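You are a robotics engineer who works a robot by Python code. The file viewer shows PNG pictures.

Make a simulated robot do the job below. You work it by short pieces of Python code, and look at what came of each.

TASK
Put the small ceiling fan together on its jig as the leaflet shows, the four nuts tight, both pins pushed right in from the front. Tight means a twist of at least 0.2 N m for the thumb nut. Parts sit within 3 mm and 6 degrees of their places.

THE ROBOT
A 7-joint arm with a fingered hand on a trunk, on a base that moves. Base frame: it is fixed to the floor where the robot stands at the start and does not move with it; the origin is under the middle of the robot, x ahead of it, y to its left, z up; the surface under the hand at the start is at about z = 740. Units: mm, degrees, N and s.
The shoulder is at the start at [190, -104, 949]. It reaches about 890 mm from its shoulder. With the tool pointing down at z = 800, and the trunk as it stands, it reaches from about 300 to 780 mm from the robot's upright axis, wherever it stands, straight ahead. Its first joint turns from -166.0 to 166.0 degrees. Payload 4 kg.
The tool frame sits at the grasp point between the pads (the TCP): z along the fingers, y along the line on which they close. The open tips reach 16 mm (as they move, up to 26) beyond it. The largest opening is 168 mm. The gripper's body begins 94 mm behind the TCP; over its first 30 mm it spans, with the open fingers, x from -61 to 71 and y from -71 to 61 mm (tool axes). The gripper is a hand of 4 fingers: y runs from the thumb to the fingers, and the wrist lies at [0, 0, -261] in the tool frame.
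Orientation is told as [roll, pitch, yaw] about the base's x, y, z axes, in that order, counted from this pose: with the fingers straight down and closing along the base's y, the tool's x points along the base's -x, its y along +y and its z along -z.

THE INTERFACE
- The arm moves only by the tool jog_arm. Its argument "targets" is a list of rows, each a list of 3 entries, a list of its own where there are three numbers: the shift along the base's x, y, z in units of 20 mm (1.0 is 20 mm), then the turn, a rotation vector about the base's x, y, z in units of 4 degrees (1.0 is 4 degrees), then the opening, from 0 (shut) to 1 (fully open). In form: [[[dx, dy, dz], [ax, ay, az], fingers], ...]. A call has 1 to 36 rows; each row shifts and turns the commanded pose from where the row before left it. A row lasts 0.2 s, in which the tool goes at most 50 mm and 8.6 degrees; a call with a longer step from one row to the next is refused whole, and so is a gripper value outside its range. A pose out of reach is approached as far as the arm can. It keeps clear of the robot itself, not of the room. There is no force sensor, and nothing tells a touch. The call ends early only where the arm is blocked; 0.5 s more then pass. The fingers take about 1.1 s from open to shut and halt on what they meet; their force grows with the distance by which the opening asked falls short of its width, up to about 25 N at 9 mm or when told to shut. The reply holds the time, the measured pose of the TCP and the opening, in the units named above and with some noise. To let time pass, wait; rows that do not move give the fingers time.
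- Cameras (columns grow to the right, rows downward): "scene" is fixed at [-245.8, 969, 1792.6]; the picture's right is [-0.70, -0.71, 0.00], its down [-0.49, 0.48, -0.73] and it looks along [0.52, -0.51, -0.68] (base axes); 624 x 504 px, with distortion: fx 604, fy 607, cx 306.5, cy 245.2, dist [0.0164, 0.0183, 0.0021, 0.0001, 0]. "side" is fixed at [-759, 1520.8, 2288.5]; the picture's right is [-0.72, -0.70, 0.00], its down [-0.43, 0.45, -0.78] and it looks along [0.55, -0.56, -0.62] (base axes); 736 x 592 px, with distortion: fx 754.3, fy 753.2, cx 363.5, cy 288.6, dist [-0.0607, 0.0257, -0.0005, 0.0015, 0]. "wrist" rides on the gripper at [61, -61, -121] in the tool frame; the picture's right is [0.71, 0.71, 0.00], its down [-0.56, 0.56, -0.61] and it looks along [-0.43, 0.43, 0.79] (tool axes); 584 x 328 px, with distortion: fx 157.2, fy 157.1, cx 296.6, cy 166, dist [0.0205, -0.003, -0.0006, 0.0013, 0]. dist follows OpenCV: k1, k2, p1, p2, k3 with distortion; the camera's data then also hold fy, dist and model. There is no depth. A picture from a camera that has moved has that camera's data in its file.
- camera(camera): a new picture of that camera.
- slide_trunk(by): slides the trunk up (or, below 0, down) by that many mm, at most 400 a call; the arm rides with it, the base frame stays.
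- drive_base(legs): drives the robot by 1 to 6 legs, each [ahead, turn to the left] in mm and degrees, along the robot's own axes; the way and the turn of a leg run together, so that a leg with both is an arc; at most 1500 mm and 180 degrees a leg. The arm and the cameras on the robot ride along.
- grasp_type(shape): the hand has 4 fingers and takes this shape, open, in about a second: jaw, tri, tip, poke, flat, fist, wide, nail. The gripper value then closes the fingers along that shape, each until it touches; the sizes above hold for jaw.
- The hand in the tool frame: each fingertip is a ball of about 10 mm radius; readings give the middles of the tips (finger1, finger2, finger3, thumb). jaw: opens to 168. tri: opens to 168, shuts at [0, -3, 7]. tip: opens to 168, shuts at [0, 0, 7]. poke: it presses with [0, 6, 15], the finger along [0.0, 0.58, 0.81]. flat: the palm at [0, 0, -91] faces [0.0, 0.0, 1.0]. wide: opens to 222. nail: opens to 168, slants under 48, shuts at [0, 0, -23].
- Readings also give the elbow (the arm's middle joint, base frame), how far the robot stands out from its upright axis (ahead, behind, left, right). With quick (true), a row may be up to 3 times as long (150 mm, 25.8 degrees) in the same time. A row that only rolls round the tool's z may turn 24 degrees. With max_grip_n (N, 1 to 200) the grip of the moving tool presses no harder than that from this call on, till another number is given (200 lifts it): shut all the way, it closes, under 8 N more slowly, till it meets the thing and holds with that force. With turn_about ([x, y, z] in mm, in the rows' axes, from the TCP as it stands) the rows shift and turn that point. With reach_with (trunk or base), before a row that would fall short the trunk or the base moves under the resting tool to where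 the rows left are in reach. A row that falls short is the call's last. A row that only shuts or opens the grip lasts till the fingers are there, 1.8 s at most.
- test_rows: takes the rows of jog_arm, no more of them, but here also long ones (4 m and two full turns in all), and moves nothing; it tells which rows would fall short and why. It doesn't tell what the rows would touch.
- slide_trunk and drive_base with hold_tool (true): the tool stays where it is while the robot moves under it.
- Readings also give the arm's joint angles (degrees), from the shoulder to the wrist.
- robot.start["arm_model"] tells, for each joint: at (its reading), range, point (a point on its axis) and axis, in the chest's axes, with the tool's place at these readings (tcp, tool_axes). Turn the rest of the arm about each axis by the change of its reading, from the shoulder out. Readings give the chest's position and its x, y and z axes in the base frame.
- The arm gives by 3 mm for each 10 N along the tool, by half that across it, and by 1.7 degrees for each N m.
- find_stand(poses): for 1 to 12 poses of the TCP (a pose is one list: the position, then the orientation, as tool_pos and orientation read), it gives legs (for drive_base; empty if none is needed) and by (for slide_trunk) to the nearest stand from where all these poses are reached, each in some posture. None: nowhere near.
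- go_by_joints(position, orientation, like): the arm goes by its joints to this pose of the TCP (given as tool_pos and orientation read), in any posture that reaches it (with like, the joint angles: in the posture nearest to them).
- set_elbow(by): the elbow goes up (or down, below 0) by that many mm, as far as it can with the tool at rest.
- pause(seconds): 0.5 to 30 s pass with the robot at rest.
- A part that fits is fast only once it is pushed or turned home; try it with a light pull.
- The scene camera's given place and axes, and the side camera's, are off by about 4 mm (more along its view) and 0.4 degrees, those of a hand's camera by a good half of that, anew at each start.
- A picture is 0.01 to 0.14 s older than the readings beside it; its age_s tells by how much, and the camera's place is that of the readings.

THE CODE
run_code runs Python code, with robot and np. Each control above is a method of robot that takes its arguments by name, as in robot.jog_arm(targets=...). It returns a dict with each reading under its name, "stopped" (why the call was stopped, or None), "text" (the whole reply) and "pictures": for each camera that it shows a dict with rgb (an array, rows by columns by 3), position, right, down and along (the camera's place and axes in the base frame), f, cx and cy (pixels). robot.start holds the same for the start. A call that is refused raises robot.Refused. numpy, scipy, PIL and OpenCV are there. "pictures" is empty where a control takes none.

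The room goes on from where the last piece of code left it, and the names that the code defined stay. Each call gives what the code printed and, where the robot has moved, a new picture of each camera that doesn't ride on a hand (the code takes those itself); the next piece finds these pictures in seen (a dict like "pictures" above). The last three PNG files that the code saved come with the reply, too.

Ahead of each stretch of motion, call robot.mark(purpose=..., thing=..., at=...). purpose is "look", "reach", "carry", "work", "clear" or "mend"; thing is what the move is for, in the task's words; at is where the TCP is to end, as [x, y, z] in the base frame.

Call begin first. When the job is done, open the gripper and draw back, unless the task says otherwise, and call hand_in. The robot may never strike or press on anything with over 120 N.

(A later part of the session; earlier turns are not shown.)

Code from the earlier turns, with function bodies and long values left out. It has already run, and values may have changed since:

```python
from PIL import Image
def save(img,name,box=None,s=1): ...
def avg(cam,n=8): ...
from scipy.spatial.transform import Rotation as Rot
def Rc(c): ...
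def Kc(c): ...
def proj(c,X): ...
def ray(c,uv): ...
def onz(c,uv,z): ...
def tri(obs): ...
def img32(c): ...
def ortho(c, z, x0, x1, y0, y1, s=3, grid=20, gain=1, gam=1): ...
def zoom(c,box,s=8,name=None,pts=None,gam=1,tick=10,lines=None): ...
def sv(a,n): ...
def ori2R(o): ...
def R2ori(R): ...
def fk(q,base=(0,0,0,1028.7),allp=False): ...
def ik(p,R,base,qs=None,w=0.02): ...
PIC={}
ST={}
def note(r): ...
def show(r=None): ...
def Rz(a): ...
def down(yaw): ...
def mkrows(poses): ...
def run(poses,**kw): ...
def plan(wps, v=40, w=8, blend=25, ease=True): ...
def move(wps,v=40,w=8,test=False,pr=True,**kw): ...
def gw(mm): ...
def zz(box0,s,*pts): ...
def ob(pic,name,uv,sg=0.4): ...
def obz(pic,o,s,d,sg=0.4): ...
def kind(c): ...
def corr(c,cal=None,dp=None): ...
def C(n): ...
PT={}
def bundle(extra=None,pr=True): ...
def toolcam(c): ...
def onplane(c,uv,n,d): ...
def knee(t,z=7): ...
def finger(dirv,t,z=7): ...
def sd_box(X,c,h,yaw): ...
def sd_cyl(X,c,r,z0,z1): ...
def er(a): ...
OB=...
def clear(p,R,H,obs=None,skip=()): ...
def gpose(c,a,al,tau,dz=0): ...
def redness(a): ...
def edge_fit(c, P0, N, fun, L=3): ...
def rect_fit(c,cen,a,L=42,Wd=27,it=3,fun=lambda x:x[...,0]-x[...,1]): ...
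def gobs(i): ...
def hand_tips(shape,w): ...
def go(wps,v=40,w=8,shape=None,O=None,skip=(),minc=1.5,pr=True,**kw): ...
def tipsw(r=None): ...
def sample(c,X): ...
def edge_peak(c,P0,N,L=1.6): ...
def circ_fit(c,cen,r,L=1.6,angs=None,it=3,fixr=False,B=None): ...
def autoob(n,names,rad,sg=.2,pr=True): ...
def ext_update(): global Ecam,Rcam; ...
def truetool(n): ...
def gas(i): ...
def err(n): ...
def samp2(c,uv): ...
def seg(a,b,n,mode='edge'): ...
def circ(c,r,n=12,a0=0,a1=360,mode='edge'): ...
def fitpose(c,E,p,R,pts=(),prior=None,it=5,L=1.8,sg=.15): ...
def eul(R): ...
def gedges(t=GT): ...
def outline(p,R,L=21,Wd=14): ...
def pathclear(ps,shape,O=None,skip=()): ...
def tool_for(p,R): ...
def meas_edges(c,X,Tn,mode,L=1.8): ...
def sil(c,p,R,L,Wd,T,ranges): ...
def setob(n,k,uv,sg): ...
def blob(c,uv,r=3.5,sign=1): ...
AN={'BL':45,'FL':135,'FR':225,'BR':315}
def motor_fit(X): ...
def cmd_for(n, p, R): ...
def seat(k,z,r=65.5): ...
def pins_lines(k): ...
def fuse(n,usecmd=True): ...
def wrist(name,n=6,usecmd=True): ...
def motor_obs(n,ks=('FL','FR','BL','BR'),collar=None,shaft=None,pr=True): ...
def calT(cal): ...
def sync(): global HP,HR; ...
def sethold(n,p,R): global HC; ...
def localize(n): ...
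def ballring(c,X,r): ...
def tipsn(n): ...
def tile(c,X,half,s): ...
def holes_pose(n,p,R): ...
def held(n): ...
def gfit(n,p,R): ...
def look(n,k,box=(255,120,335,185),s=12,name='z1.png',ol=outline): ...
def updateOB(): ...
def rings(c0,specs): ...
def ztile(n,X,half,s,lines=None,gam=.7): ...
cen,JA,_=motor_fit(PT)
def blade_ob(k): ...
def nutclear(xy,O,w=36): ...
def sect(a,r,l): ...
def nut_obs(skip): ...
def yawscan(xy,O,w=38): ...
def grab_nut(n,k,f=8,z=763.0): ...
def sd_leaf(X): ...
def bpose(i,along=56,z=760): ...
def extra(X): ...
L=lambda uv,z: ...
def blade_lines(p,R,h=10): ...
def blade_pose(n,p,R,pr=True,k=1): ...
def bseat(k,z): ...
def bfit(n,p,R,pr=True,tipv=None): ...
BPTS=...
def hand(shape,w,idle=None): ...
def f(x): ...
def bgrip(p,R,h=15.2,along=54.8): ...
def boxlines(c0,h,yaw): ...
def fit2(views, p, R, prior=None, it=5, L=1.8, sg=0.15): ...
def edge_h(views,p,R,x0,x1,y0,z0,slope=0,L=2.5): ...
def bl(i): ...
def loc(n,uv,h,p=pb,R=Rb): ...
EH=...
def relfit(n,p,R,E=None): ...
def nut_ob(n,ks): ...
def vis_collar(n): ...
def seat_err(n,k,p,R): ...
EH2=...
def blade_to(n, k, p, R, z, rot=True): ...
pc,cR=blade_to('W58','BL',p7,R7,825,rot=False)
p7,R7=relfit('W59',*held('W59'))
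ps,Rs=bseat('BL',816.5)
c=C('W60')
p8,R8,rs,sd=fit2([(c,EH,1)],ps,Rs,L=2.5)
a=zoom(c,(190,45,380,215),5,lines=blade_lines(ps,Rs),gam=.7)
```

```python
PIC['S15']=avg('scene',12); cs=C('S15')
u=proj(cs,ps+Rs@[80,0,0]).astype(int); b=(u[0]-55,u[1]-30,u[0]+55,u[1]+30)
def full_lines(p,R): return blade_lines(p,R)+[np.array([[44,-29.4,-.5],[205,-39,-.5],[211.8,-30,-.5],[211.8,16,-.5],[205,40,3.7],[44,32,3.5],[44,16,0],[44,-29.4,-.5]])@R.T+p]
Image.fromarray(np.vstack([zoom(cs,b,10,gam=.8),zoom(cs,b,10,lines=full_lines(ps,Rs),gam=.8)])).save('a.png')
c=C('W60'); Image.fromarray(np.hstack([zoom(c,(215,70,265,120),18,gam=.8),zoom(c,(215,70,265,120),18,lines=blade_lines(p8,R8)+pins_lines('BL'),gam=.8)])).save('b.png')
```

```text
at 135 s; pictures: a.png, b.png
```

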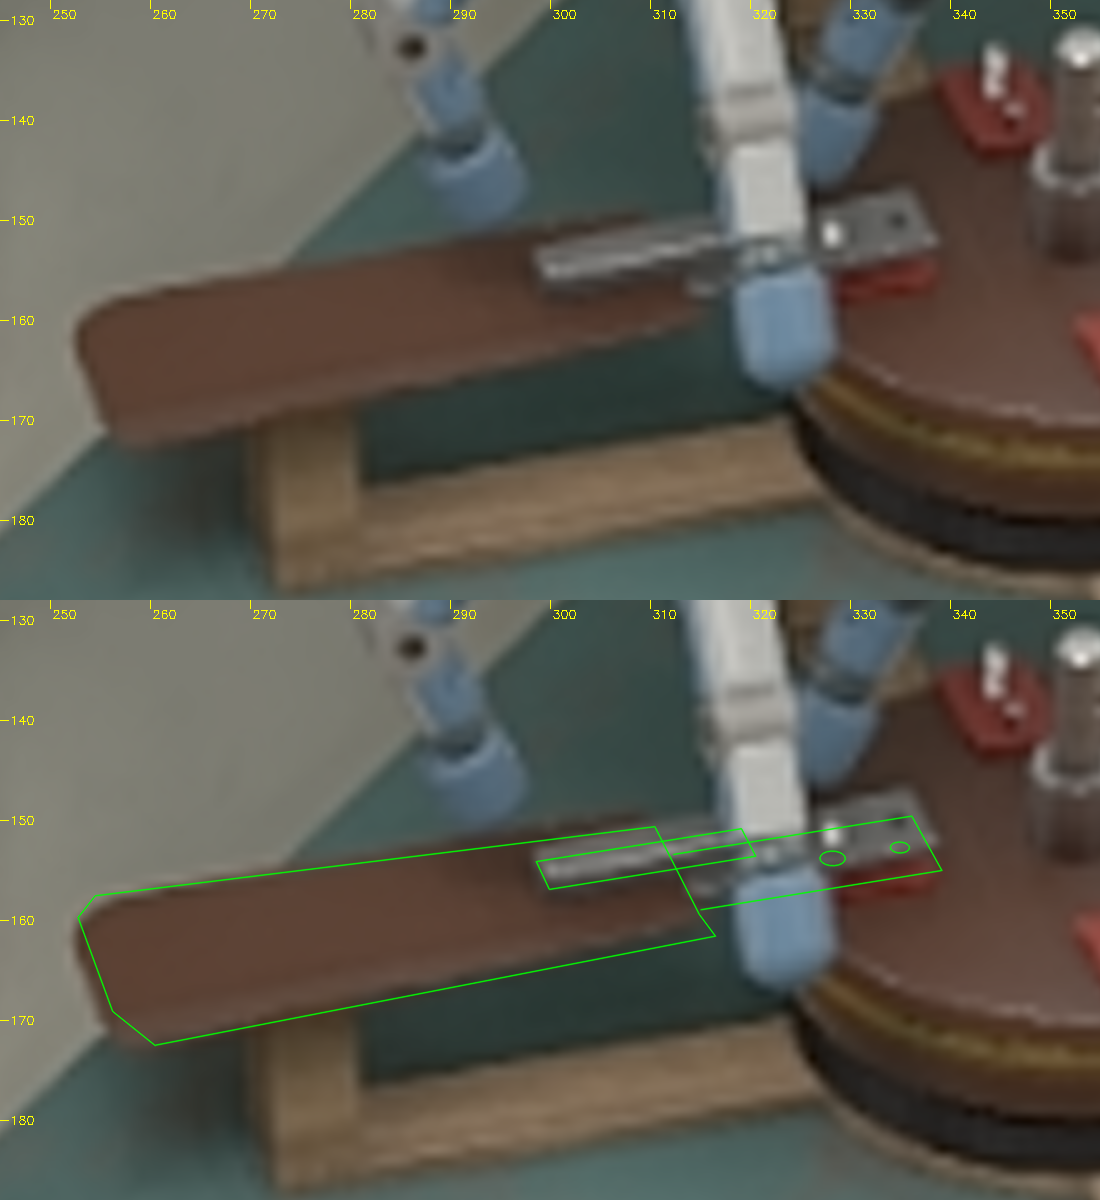

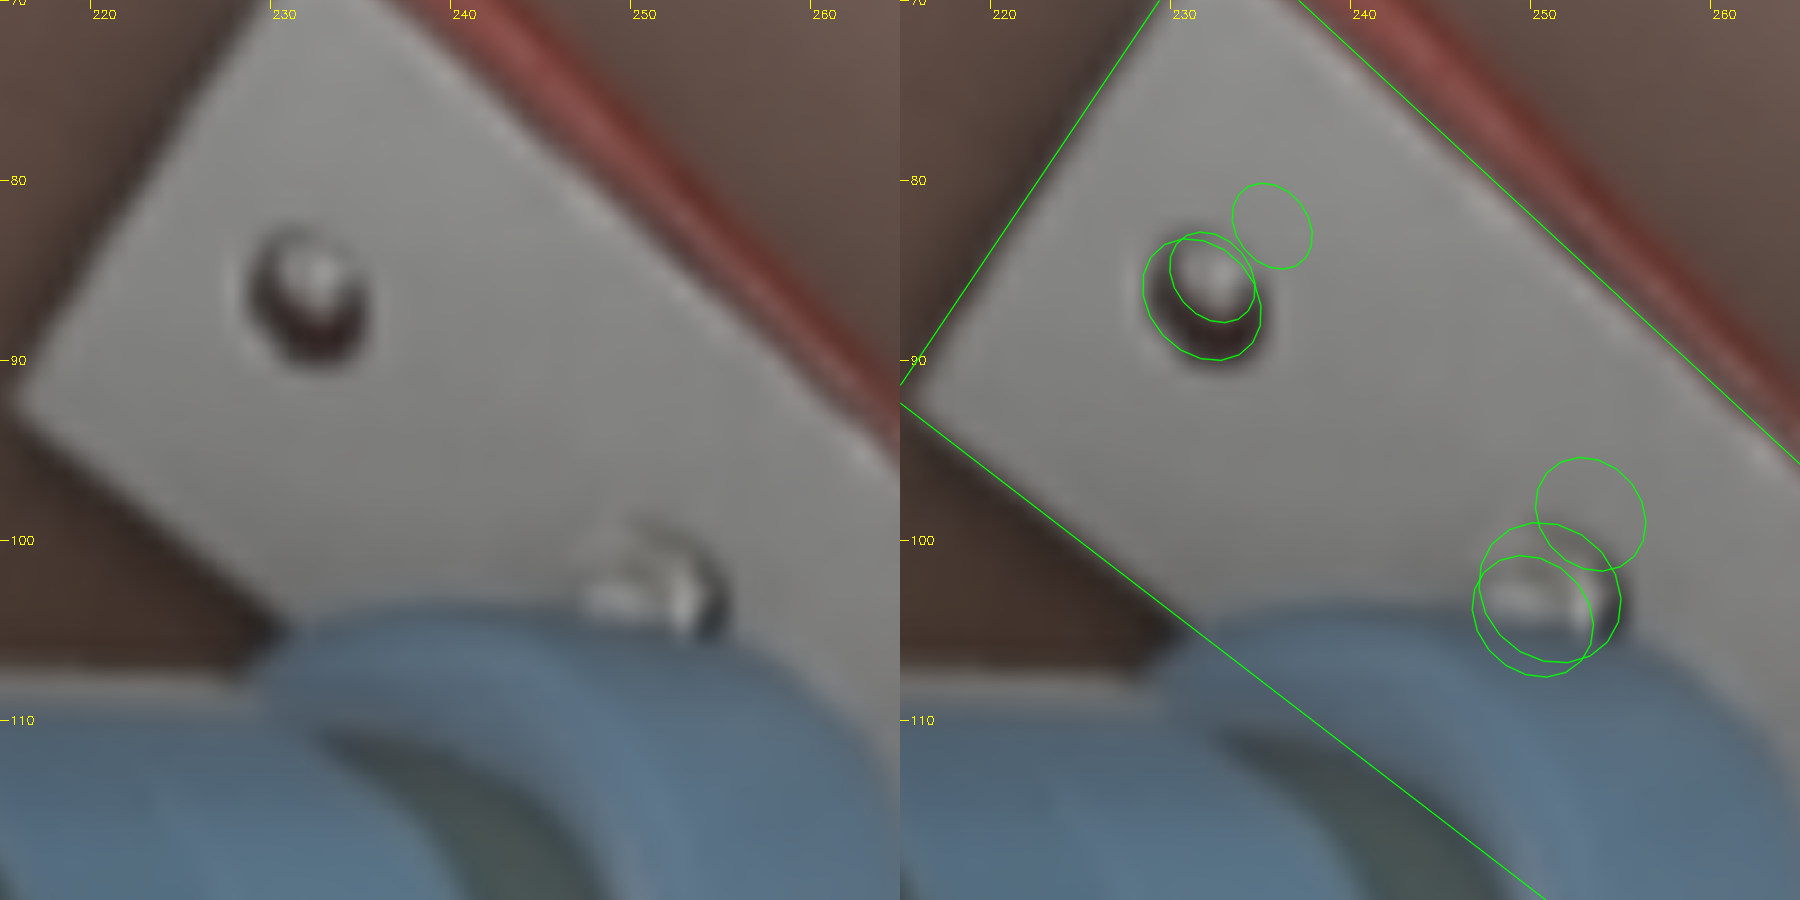

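```python
e=er(JA+AN['BL']); pt,Rt=truetool('W60'); off=ST['cp']-pt
tg=np.r_[(ps+45*e)[:2],847.8]+off
robot.mark(purpose='work',thing='blade',at=[float(x) for x in tg-1.5*e+[0,0,-6]])
Rl=down(JA+45-90)
go([(tg+[0,0,9],Rl,0.0)],v=4,pr=False,max_grip_n=6)
go([(tg,None,None),(tg-1.6*e+[0,0,-.6],None,None)],v=[4,1],pr=False); show()
wrist('W61'); c=C('W61')
Image.fromarray(np.hstack([zoom(c,(200,60,300,150),8,gam=.8),zoom(c,(200,60,300,150),8,lines=blade_lines(ps,Rs)+pins_lines('BL'),gam=.8)])).save('a.png')
```

```text
t 138.2 pos [754.0, -19.7, 846.5] ori [0.1, -0.1, -28.3] w 0.0 stop None
   q [34.1, -43.1, 38.2, 80.4, -0.1, 61.2, -52.7] tips [[113.1, -0.3, -3.7], [0.1, 7.7, 6.7], [-113.9, 0.7, -3.5], [-0.6, -5.1, 7.1]] trunk [-513.0, 77.0]
   cmd [754.15 -19.84 847.79] [  0.     0.   -28.34] meas-cmd [-0.15  0.14 -1.29]
at 138 s; pictures: scene, side, a.png
```

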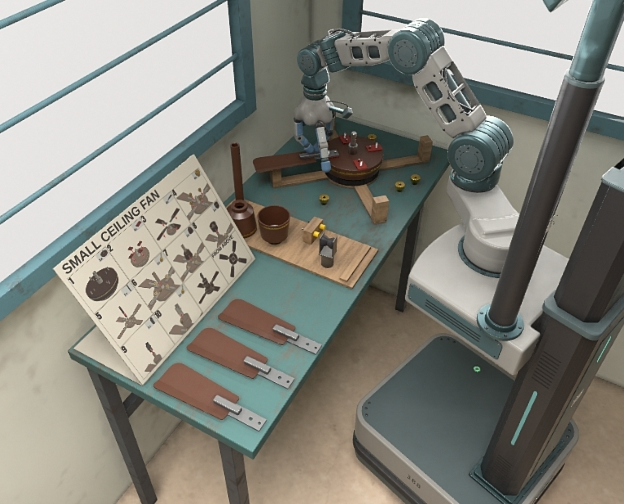

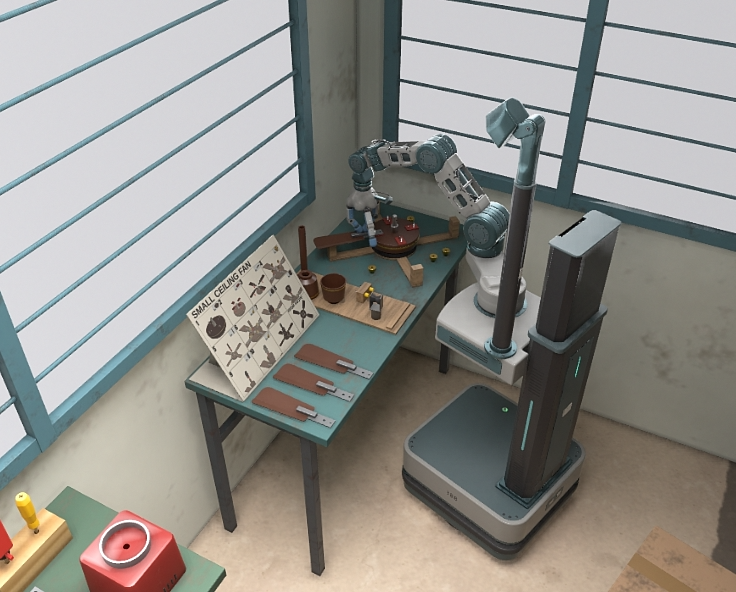

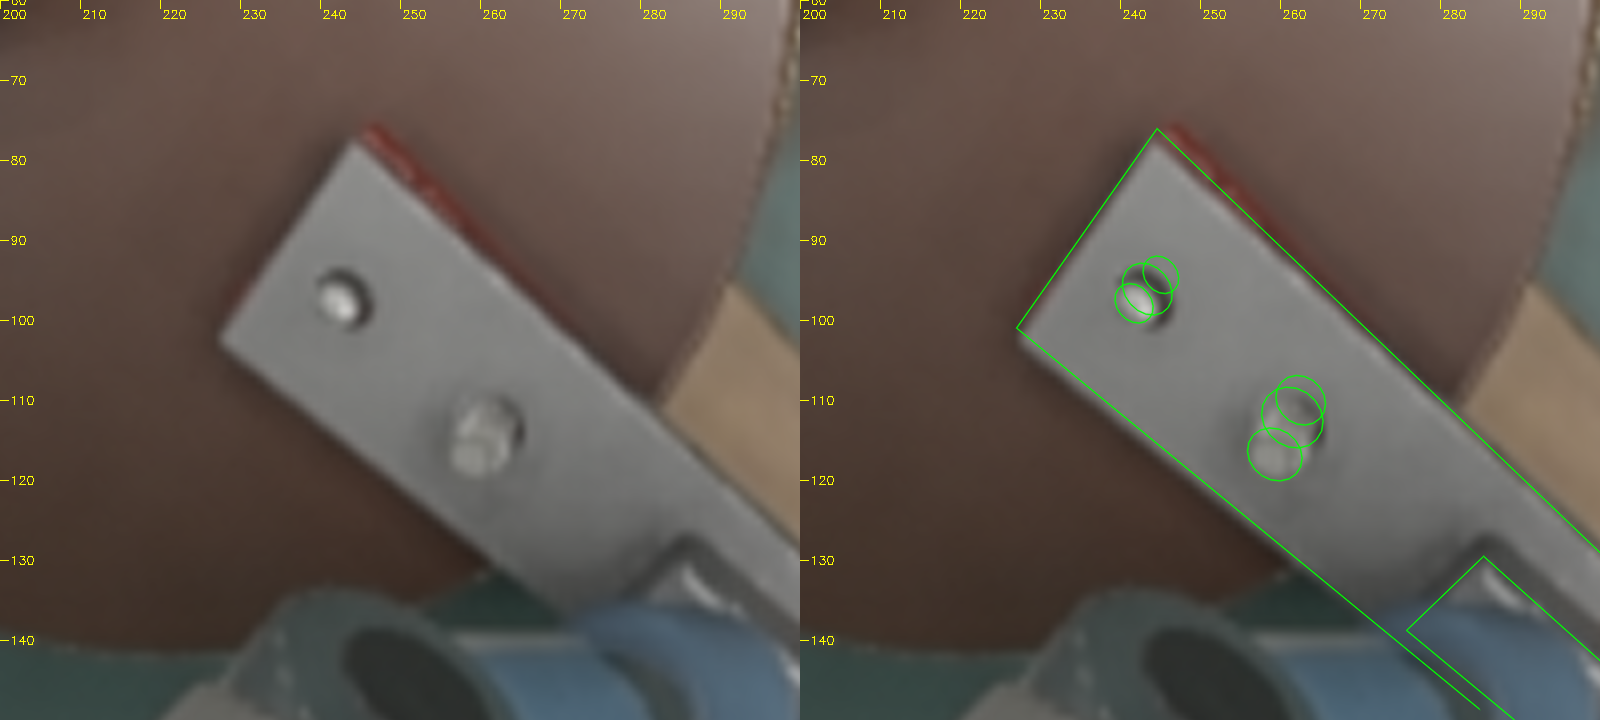

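```python
def loc_motor(n,ks,nuts='',collar=True):
    motor_obs(n,ks=ks,collar=vis_collar(n) if collar else None); nut_ob(n,nuts); localize(n)
loc_motor('W61',('BR',),'C')
c=C('W61')
EIo=seg((-24,13.75,0),(38,13.75,0),14)+seg((-25,-13.75,0),(15,-13.75,0),10)+seg((-27.63,-11,0),(-27.63,11,0),8)
PIC['S16']=avg('scene',12); cs=C('S16')
Image.fromarray(np.vstack([zoom(cs,b,10,gam=.8),zoom(cs,b,10,lines=full_lines(ps,Rs),gam=.8)])).save('a.png')
p8,R8,rs,sd=fit2([(c,EIo,1)],ps+[0,0,2],Rs,L=2.5,prior=lambda pp,RR:np.r_[(pp-ps)[:2]/.4,eul(Rs.T@RR)[:2]/1]); seat_err('W61','BL',p8,R8)
```

```text
W61 [('BR', array([-0.18,  0.11])), ('collar', array([ 0.57, -0.03]), np.float64(0.26))]
  nut C [-0.39  0.64] 13.01 0.17
W61 dp [-0.27 -0.14 -0.29  0.    0.01  0.01] res [ 0.3  0.4 -0.  -0.4 -0.7  0.6] err [ 0.34 -0.32 -0.62]
  stud hole [0.08 0.27] dowel hole [ 0.08 -0.03] z 818.0 eul [-0.87  0.06  0.86]
at 138 s; pictures: a.png
```

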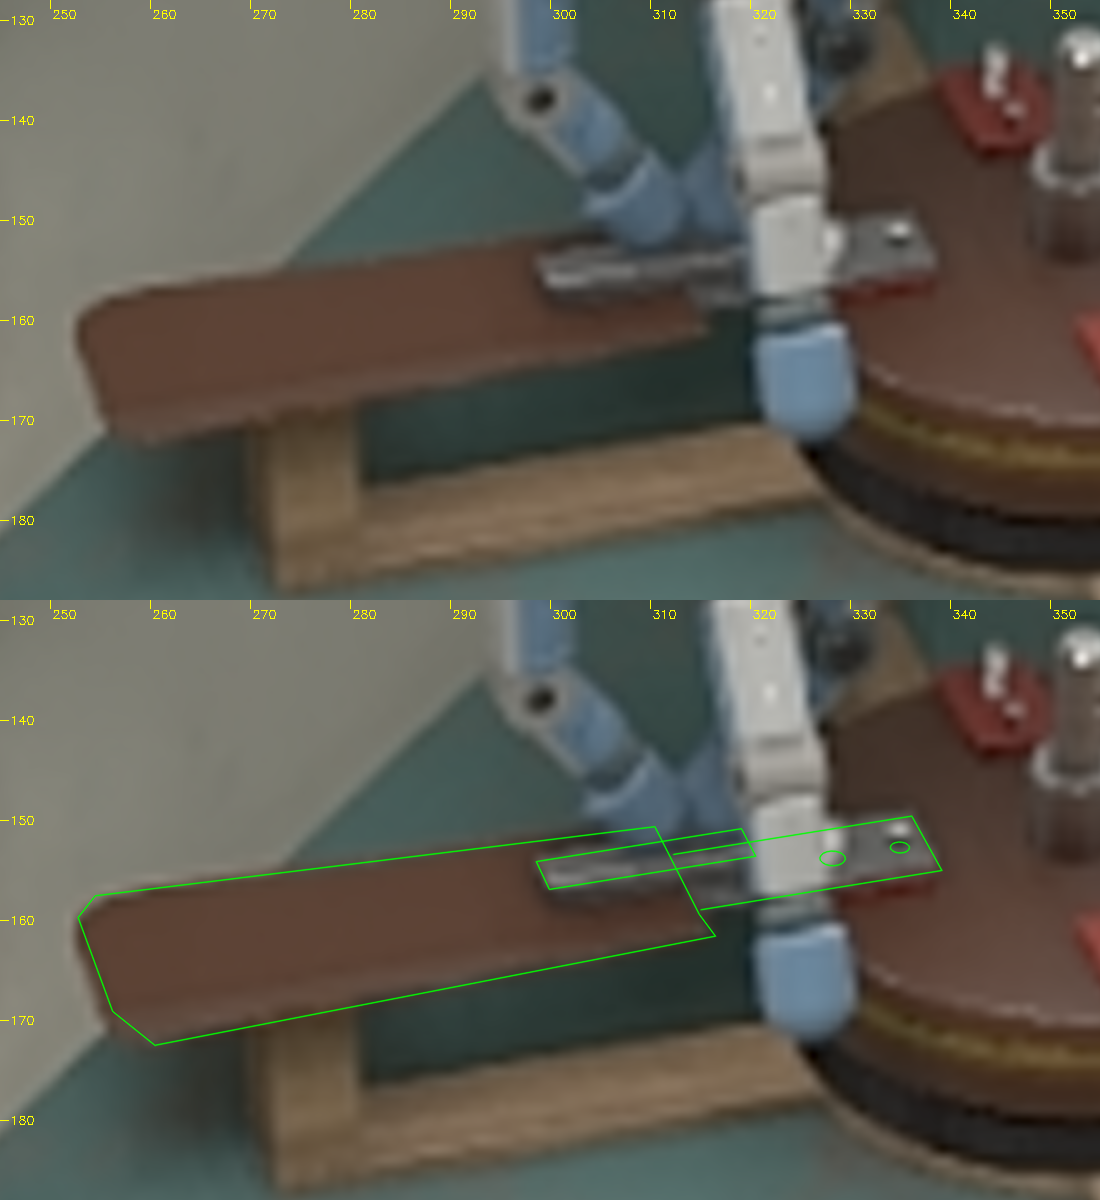

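```python
go([(ST['cp']+[0,0,-5.5]+0.6*e,None,None)],v=3,pr=False); show()
wrist('W62'); loc_motor('W62',('BR',),'C'); c=C('W62')
p8,R8,rs,sd=fit2([(c,EIo,1)],ps+[0,0,1],Rs,L=2.5,prior=lambda pp,RR:np.r_[(pp-ps)[:2]/.4,eul(Rs.T@RR)[:2]/1]); seat_err('W62','BL',p8,R8)
PIC['S17']=avg('scene',12)
Image.fromarray(np.vstack([zoom(C('S16'),b,10,gam=.8),zoom(C('S17'),b,10,gam=.8)])).save('a.png')
Image.fromarray(np.hstack([zoom(c,(200,60,300,150),8,gam=.8),zoom(c,(200,60,300,150),8,lines=blade_lines(p8,R8)+pins_lines('BL'),gam=.8)])).save('b.png')
```

```text
t 139.1 pos [753.9, -19.9, 844.7] ori [0.2, -0.2, -28.3] w 0.0 stop None
   q [34.1, -43.1, 38.5, 80.5, -0.1, 60.7, -52.6] tips [[97.7, 0.0, 5.7], [0.1, 7.7, 6.7], [-104.2, 0.2, 1.6], [-0.6, -5.1, 7.1]] trunk [-513.0, 77.0]
   cmd [754.44 -19.31 842.29] [  0.     0.   -28.34] meas-cmd [-0.54 -0.59  2.41]
W62 [('BR', array([ 0.62, -1.2 ])), ('collar', array([-0.44,  0.68]), np.float64(0.34))]
  nut C [-0.87  0.37] 12.94 0.15
W62 dp [ 0.38 -0.42  0.26  0.02  0.03  0.  ] res [ 0.2  0.7 -0.1 -0.2 -0.2  0.5] err [ 0.24 -0.83  1.56]
  stud hole [-0.11  0.2 ] dowel hole [-0.11 -0.12] z 817.5 eul [-0.63  0.16  0.91]
at 139 s; pictures: scene, side, a.png, b.png
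```

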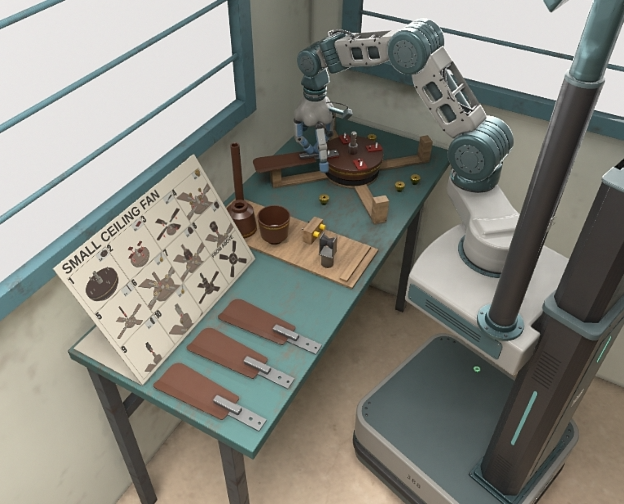

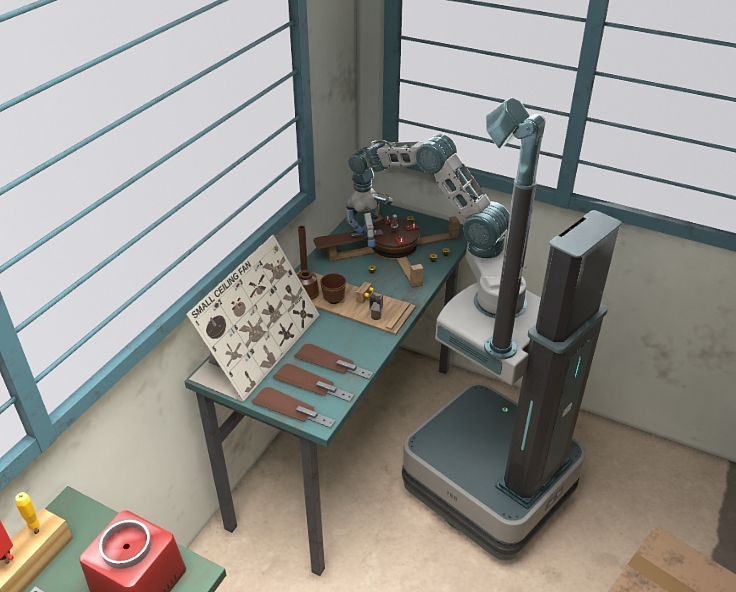

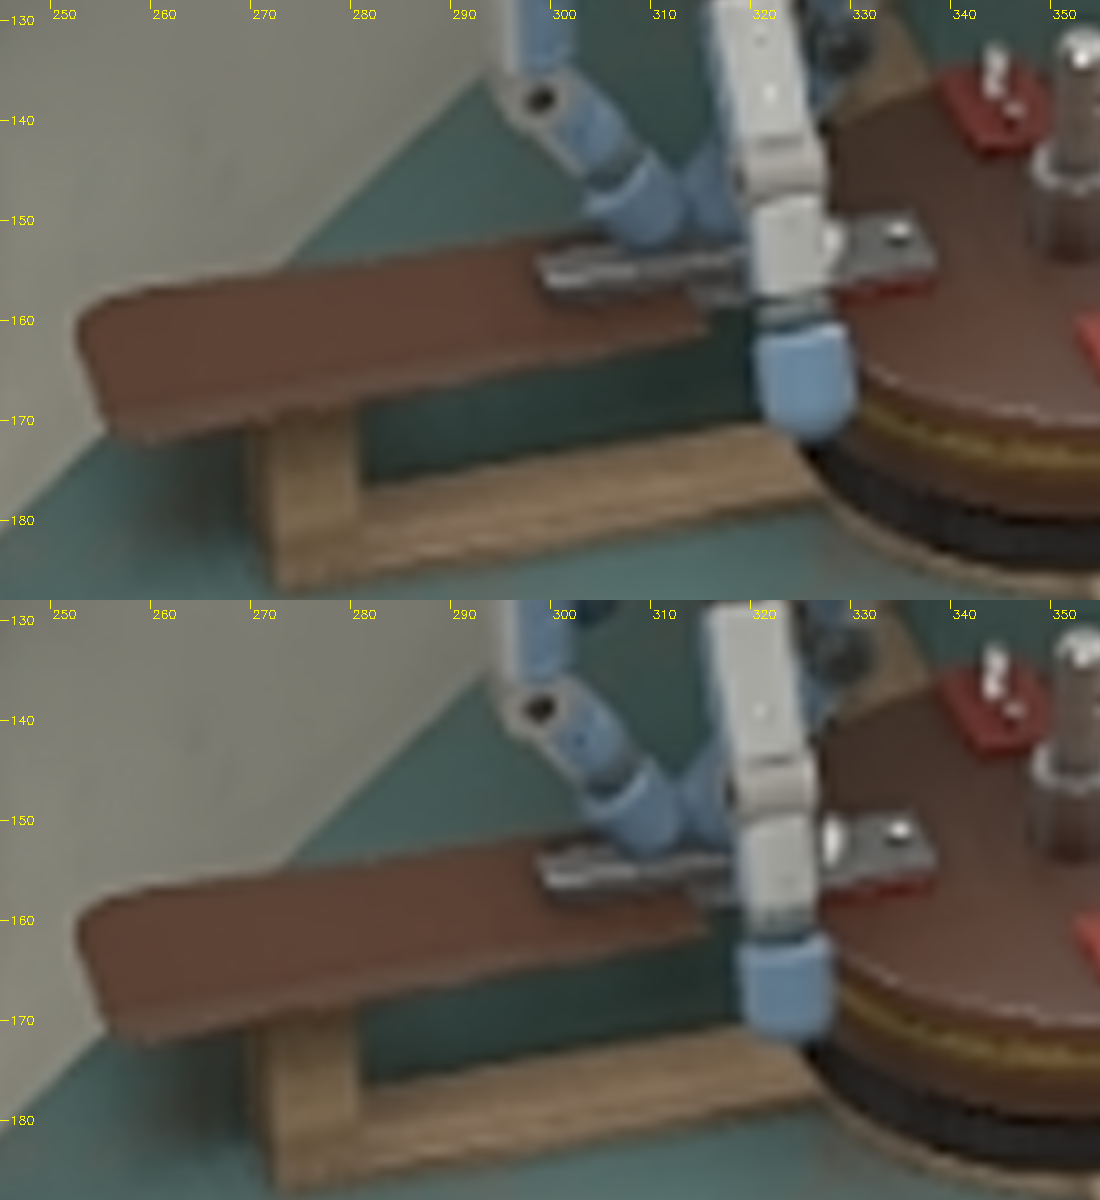

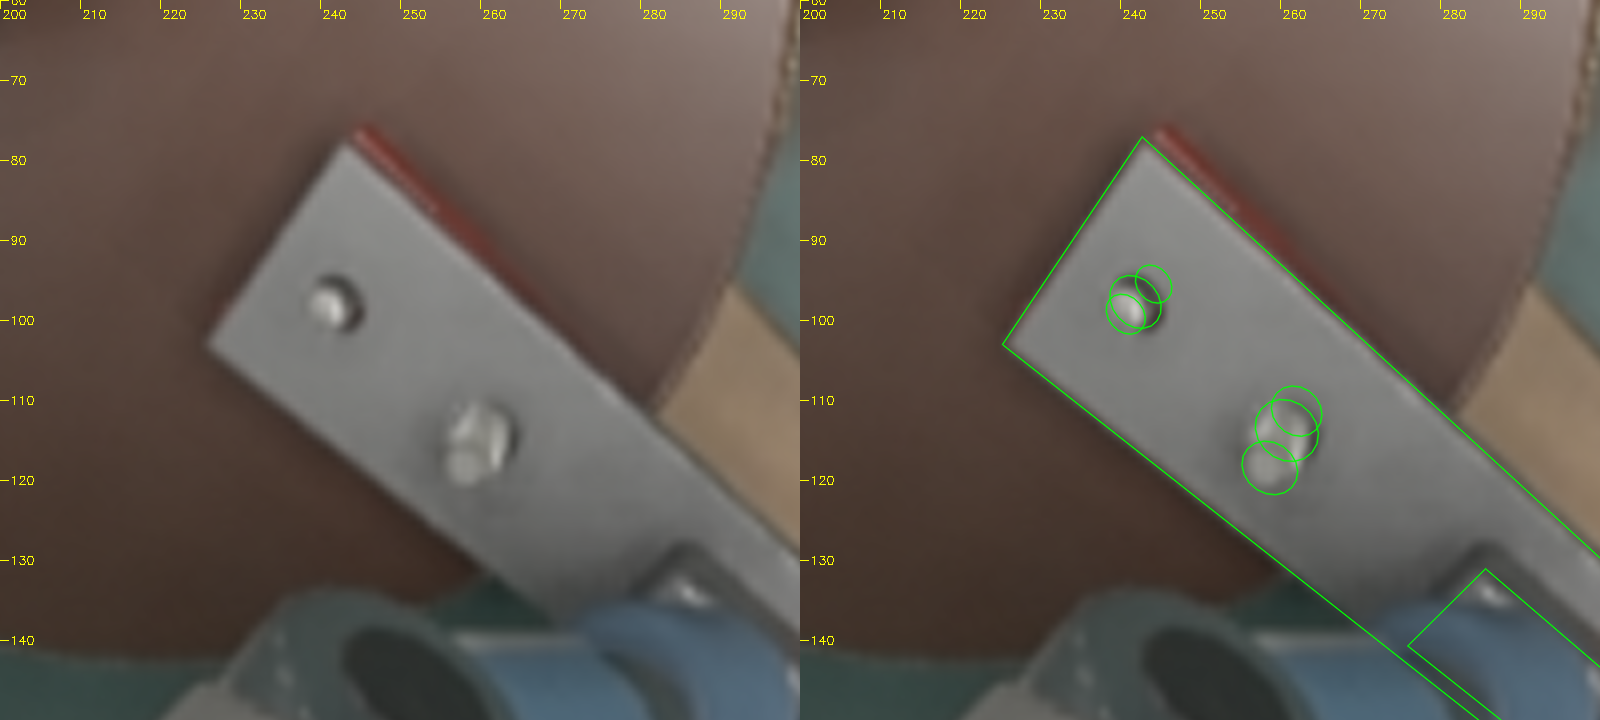

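```python
OB['bladeBL']=blade_ob('BL')
def hover_blade(i,via,n,turn=None,z=786):
    pb,Rb=bl(i); pg,Rg=bgrip(pb,Rb,h=14.4)
    robot.mark(purpose='reach',thing='blade',at=[float(x) for x in pg])
    wps=via+[(np.r_[pg[:2]+(via[-1][0][:2]-pg[:2])*.12,z+45],turn if turn is not None else Rg,gw(70)),(np.r_[pg[:2],z],Rg,None)]
    go(wps,v=[20]+[42]*(len(wps)-2)+[22],shape='tipa',minc=-3); show(); wrist(n)
    c=C(n); p,R,rs,sd=fit2([(c,EIo+circ((-20,0,0),3.08,12)+seg((30,-7,10),(80,-7,10),10),1)],pb,Rb,L=2.5,prior=lambda pp,RR:np.r_[(pp[2]-745.9)/.02,eul(RR)[:2]/.02]); print('blade',p,eul(R),rs,'err',err(n))
    zoom(c,(190,50,400,240),5,lines=blade_lines(p,R),gam=.7,name='a.png'); return p,R
p0=ST['cp'].copy()
pb,Rb=hover_blade(2,[(p0+[-4,5,32],None,gw(10)),(np.array([480,312,885.]),down(-64),gw(70))],'W63')
```

```text
clearance (np.float64(2.3), 'bladeBL', 0)
t 143.5 pos [385.5, 426.2, 784.1] ori [-0.2, 0.1, -73.2] w 69.2 stop None
   q [-6.9, -74.7, 35.3, 99.3, -0.3, 45.3, 65.0] tips [[123.5, -0.5, -13.0], [0.7, 44.0, 6.4], [-123.8, -0.1, -13.7], [-0.3, -44.7, 7.5]] trunk [-513.0, 77.0]
   cmd [386.13 426.43 786.  ] [  0.     0.   -73.29] meas-cmd [-0.63 -0.23 -1.9 ]
t 143.5 pos [385.5, 426.2, 784.1] ori [-0.2, 0.1, -73.2] w 69.2 stop None
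   q [-6.9, -74.7, 35.3, 99.3, -0.3, 45.3, 65.0] tips [[123.5, -0.5, -13.0], [0.7, 44.0, 6.4], [-123.8, -0.1, -13.7], [-0.3, -44.7, 7.5]] trunk [-513.0, 77.0]
   cmd [386.13 426.43 786.  ] [  0.     0.   -73.29] meas-cmd [-0.63 -0.23 -1.9 ]
blade [334.06 409.71 745.9 ] [-0.   -0.   16.61] 0.4538682440751705 err [-0.4  -0.13 -1.21]
at 143 s; pictures: scene, side, a.png
```

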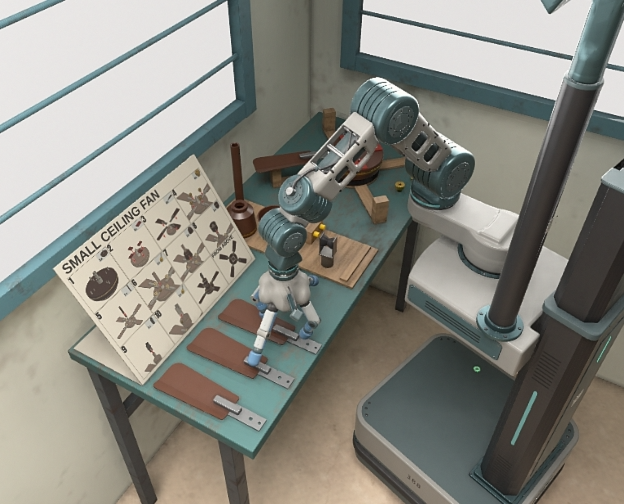

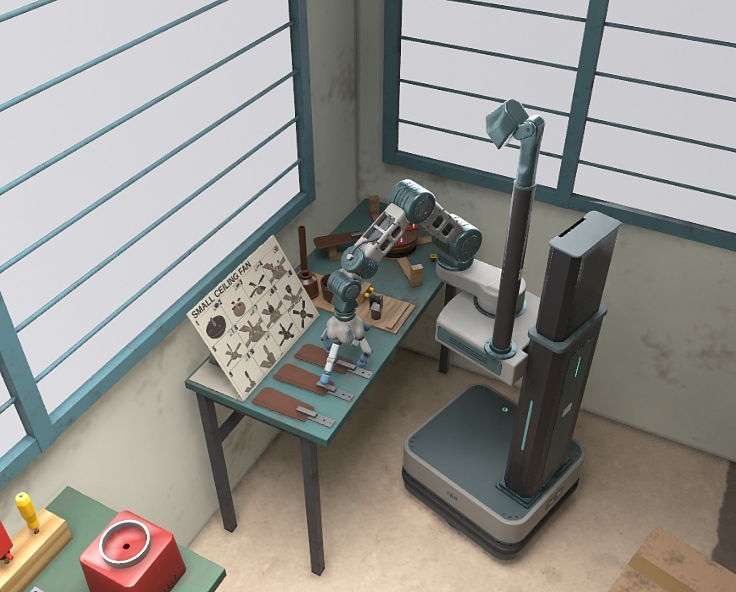

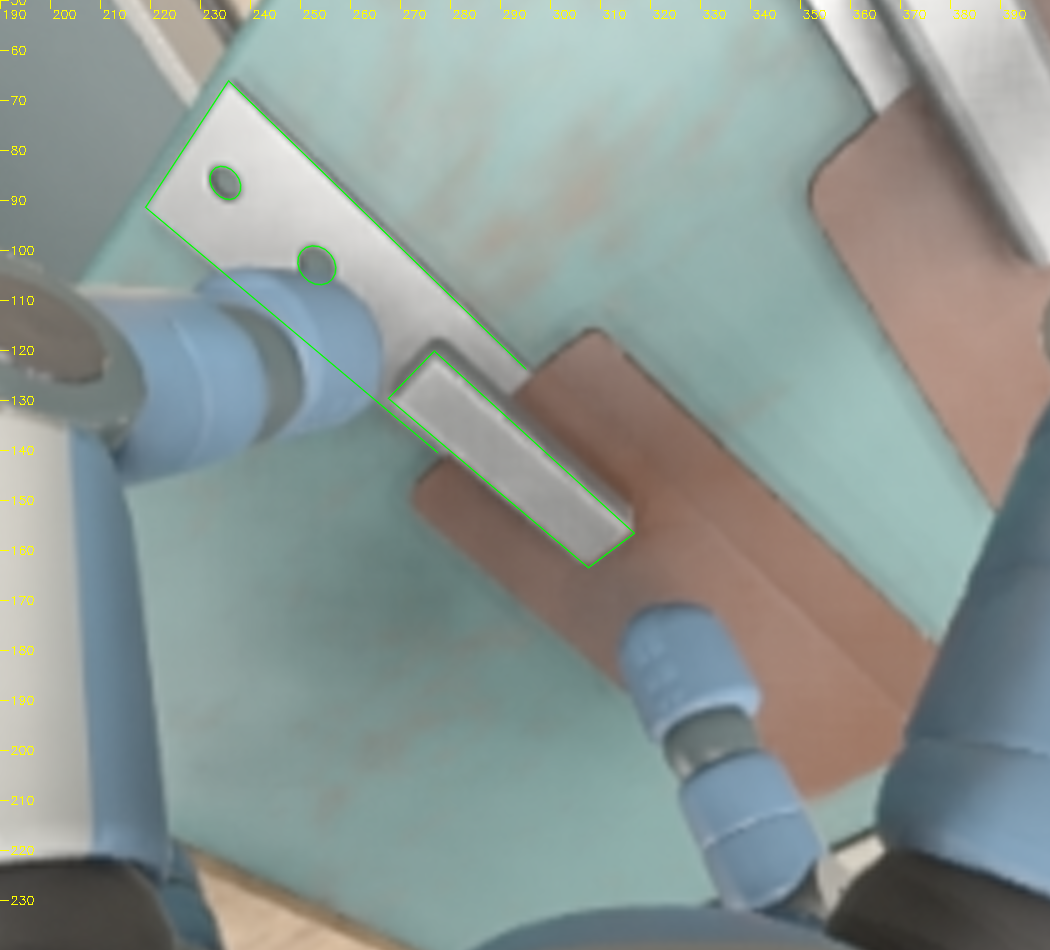

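```python
def Rx(a): return Rot.from_euler('x',a,degrees=True).as_matrix()
def Ry(a): return Rot.from_euler('y',a,degrees=True).as_matrix()
def pinch_blade(n,p,R,n2,f=4,roll=3):
    Rg=R@Rx(roll)@down(-90); pg=p+R@[54.6,0,7.3]-Rg@[0,0,7]
    pc,cR=cmd_for(n,pg,Rg); cR=Rg
    go([(pc+[0,0,5],cR,None),(pc,None,None)],v=[11,3],pr=False); show()
    run([(pc,cR,gw(40))],max_grip_n=f); note(robot.pause(seconds=0.8)); show(); ST['held']=58
    wrist(n2); c=C(n2)
    p1,R1,rs,sd=fit2([(c,EH2,1)],p,R,L=2.5,prior=lambda pp,RR:np.r_[(pp[2]-745.9)/.02,eul(RR)[:2]/.02]); pt,Rt=truetool(n2)
    print('flat fit',p1,eul(R1),rs,'in tool',Rt.T@(p1-pt),'err',err(n2),'tips',(tipsn(n2)[[1,3]]-p1)@R1)
    p2,R2=relfit(n2,p1,R1); print('free fit',p2,eul(R2))
    zoom(c,(190,50,400,240),5,lines=blade_lines(p1,R1),gam=.7,name='a.png')
    return p1,R1,p2,R2
F2=pinch_blade('W63',pb,Rb,'W64')
```

```text
t 144.8 pos [386.4, 423.3, 761.6] ori [-0.1, 2.9, -73.2] w 69.3 stop None
   q [-4.8, -75.8, 37.2, 101.7, -1.8, 38.5, 64.9] tips [[123.5, -0.5, -13.0], [0.7, 44.0, 6.4], [-123.8, -0.1, -13.7], [-0.3, -44.7, 7.5]] trunk [-513.0, 77.0]
   cmd [386.89 425.1  761.41] [  0.     3.   -73.39] meas-cmd [-0.49 -1.8   0.19]
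t 146.4 pos [386.4, 423.4, 761.5] ori [-0.2, 2.9, -73.2] w 57.6 stop None
   q [-4.8, -75.7, 37.2, 101.7, -1.9, 38.5, 64.9] tips [[108.5, 0.0, -0.1], [0.5, 37.7, 6.7], [-107.4, -0.1, 0.8], [0.0, -37.9, 7.2]] trunk [-513.0, 77.0]
   cmd [386.89 425.1  761.41] [  0.     3.   -73.39] meas-cmd [-0.49 -1.7   0.09]
flat fit [334.28 410.59 745.9 ] [-0.   -0.   16.67] 0.13984050766971914 in tool [  1.12 -54.49  15.73] err [ 0.15 -0.57 -0.02] tips [[92.22 -0.83  8.7 ]
 [16.62 -1.52  8.41]]
W64 blade in tool [  1.13 -54.41  15.66] [-2.89  0.78 -0.69] res 0.16
free fit [334.36 410.62 745.97] [ 0.06  0.99 16.19]
at 146 s; pictures: scene, side, a.png
```

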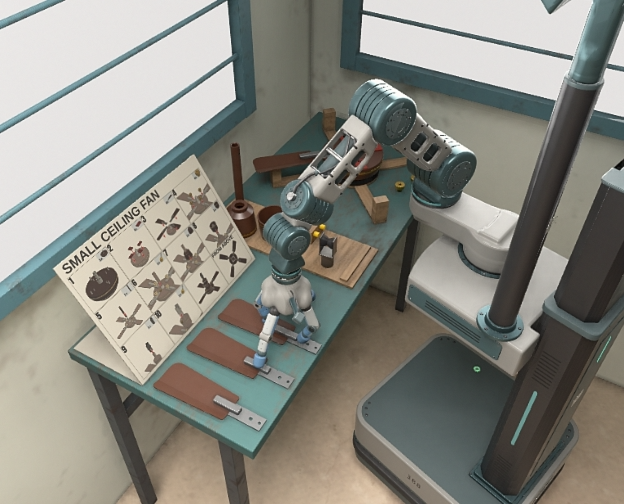

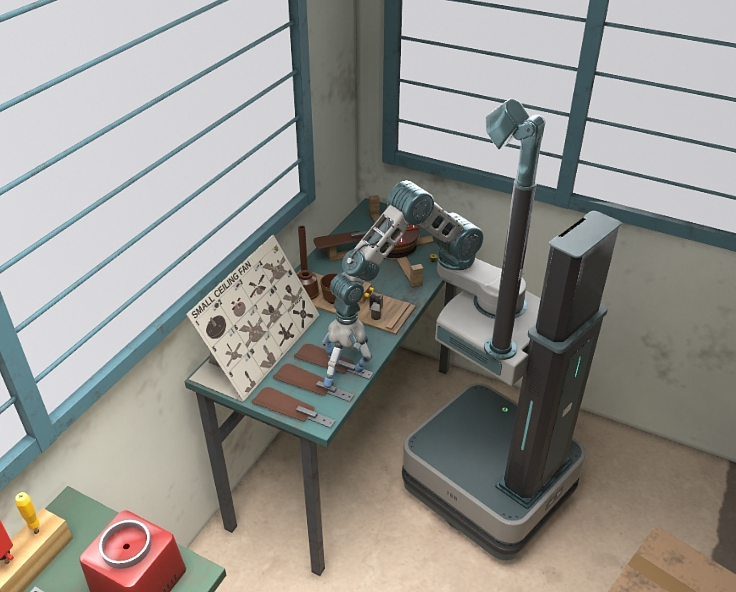

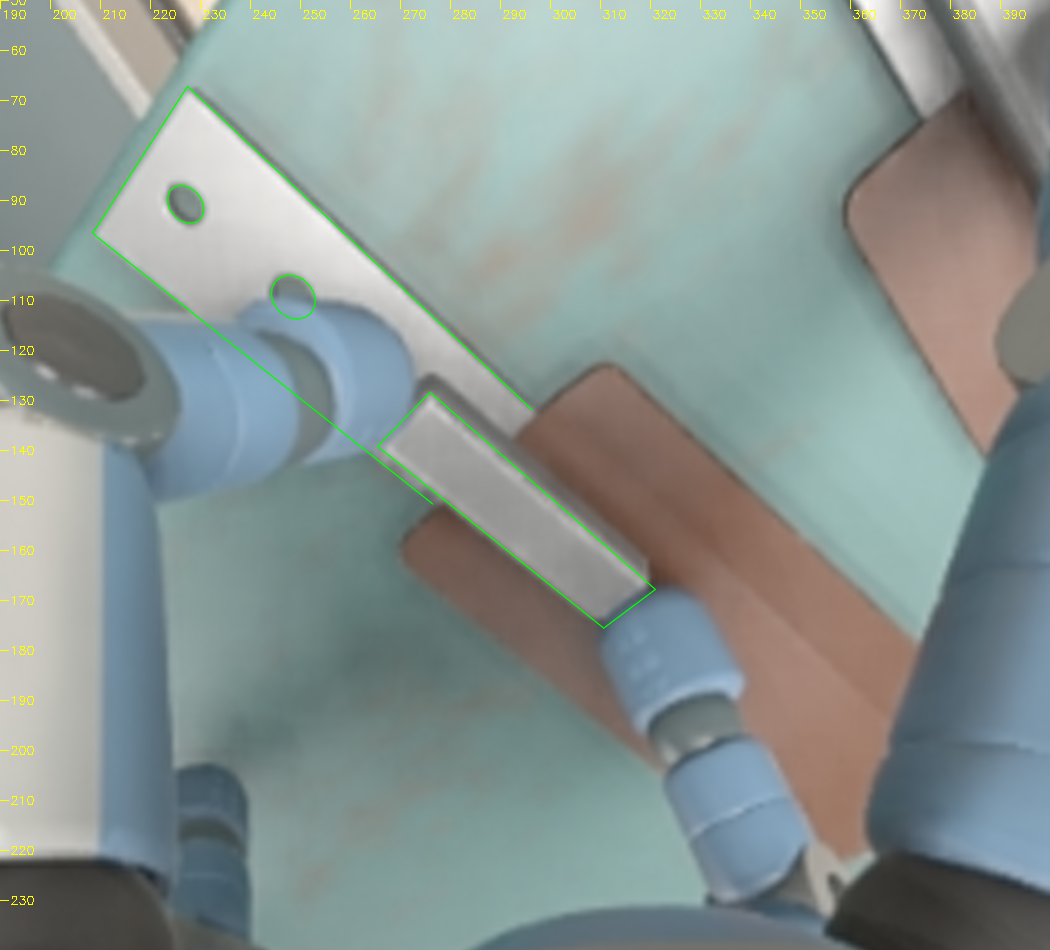

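```python
EH3=seg((-25,-13.75,0),(-14,-13.75,0),6)+seg((-27.63,-11,0),(-27.63,11,0),8)+circ((-20,0,0),3.08,12)+seg((30,-7,10),(80,-7,10),10)+seg((50,-29.8,-.5),(85,-31.9,-.5),7)+seg((50,32.3,3.5),(125,36.1,3.6),9)+seg((44,17,.3),(44,28,2.7),4)+seg((44,-16,-.5),(44,-25,-.5),4)+seg((-24,13.75,0),(38,13.75,0),8)
def calib_edges(n,p,R,E):
    c=C(n); X=np.array([e[0] for e in E],float); T=np.array([e[1] for e in E],float); q,nn=meas_edges(c,X@R.T+p,T@R.T,[e[2] for e in E],2.0)
    return [(R.T@(onplane(c,qq,R[:,2],R[:,2]@(p+R@x))-p),t,e[2]) for qq,x,t,e in zip(q,X,T,E)]
def carry_blade(nref,F,k,turn,via,n,z=838,v=36):
    global EC
    p1,R1=F[:2]; EC=calib_edges(nref,p1,R1,EH3); sethold(nref,p1,R1); ST['obj']=BPTS
    tp,tR=tool_for(*bseat(k,z)); robot.mark(purpose='carry',thing='blade',at=[float(x) for x in tool_for(*bseat(k,820))[0]])
    p0=ST['cp'].copy(); pts=[p0+[0,0,14],p0+[0,0,50]+np.r_[(np.array(via[0])-p0)[:2]*.08,0]]+[np.array(x,float) for x in via]+[tp+[0,0,22]]
    d=np.array([np.linalg.norm(pts[i+1]-pts[i]) for i in range(1,len(pts)-1)]); fr=d/d.sum()
    wps=[(pts[0],None,None),(pts[1],None,None)]+[(pts[i+2],float(turn*fr[i]),None) for i in range(len(d))]+[(tp,tR,None)]
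    go(wps,v=[7,20]+[v]*len(d)+[12],shape='tipa',skip=('table',)); show(); wrist(n)
F=F2
carry_blade('W64',F2,'FL',135,[(425,300,885),(545,20,885)],'W65')
c=C('W65'); ph,Rh=held('W65')
zoom(c,(0,0,400,240),4,lines=blade_lines(ph,Rh)+[np.array([PT['collar']+13.05*er(a) for a in range(0,361,10)])],pts=[PT['d'+k] for k in AN],gam=.7,name='a.png')
p7,R7=relfit('W65',ph,Rh,EC)
```

```text
clearance (np.float64(5.5), 'stud1', 68)
t 151.5 pos [588.1, -61.4, 853.6] ori [-0.1, 2.6, 61.7] w 40.8 stop None
   q [49.5, -63.5, 12.8, 118.3, 3.3, 50.5, -140.3] tips [[123.6, 0.4, -12.1], [0.4, 29.4, 6.3], [-124.6, 0.2, -11.6], [0.0, -29.7, 7.0]] trunk [-513.0, 77.0]
   cmd [588.52 -60.05 853.49] [-0.18  2.96 61.81] meas-cmd [-0.42 -1.35  0.11]
t 151.5 pos [588.1, -61.4, 853.6] ori [-0.1, 2.6, 61.7] w 40.8 stop None
   q [49.5, -63.5, 12.8, 118.3, 3.3, 50.5, -140.3] tips [[123.6, 0.4, -12.1], [0.4, 29.4, 6.3], [-124.6, 0.2, -11.6], [0.0, -29.7, 7.0]] trunk [-513.0, 77.0]
   cmd [588.52 -60.05 853.49] [-0.18  2.96 61.81] meas-cmd [-0.42 -1.35  0.11]
W65 blade in tool [ -3.63 -53.18  24.69] [-6.91 -3.69  1.7 ] res 1.30
at 151 s; pictures: scene, side, a.png
```

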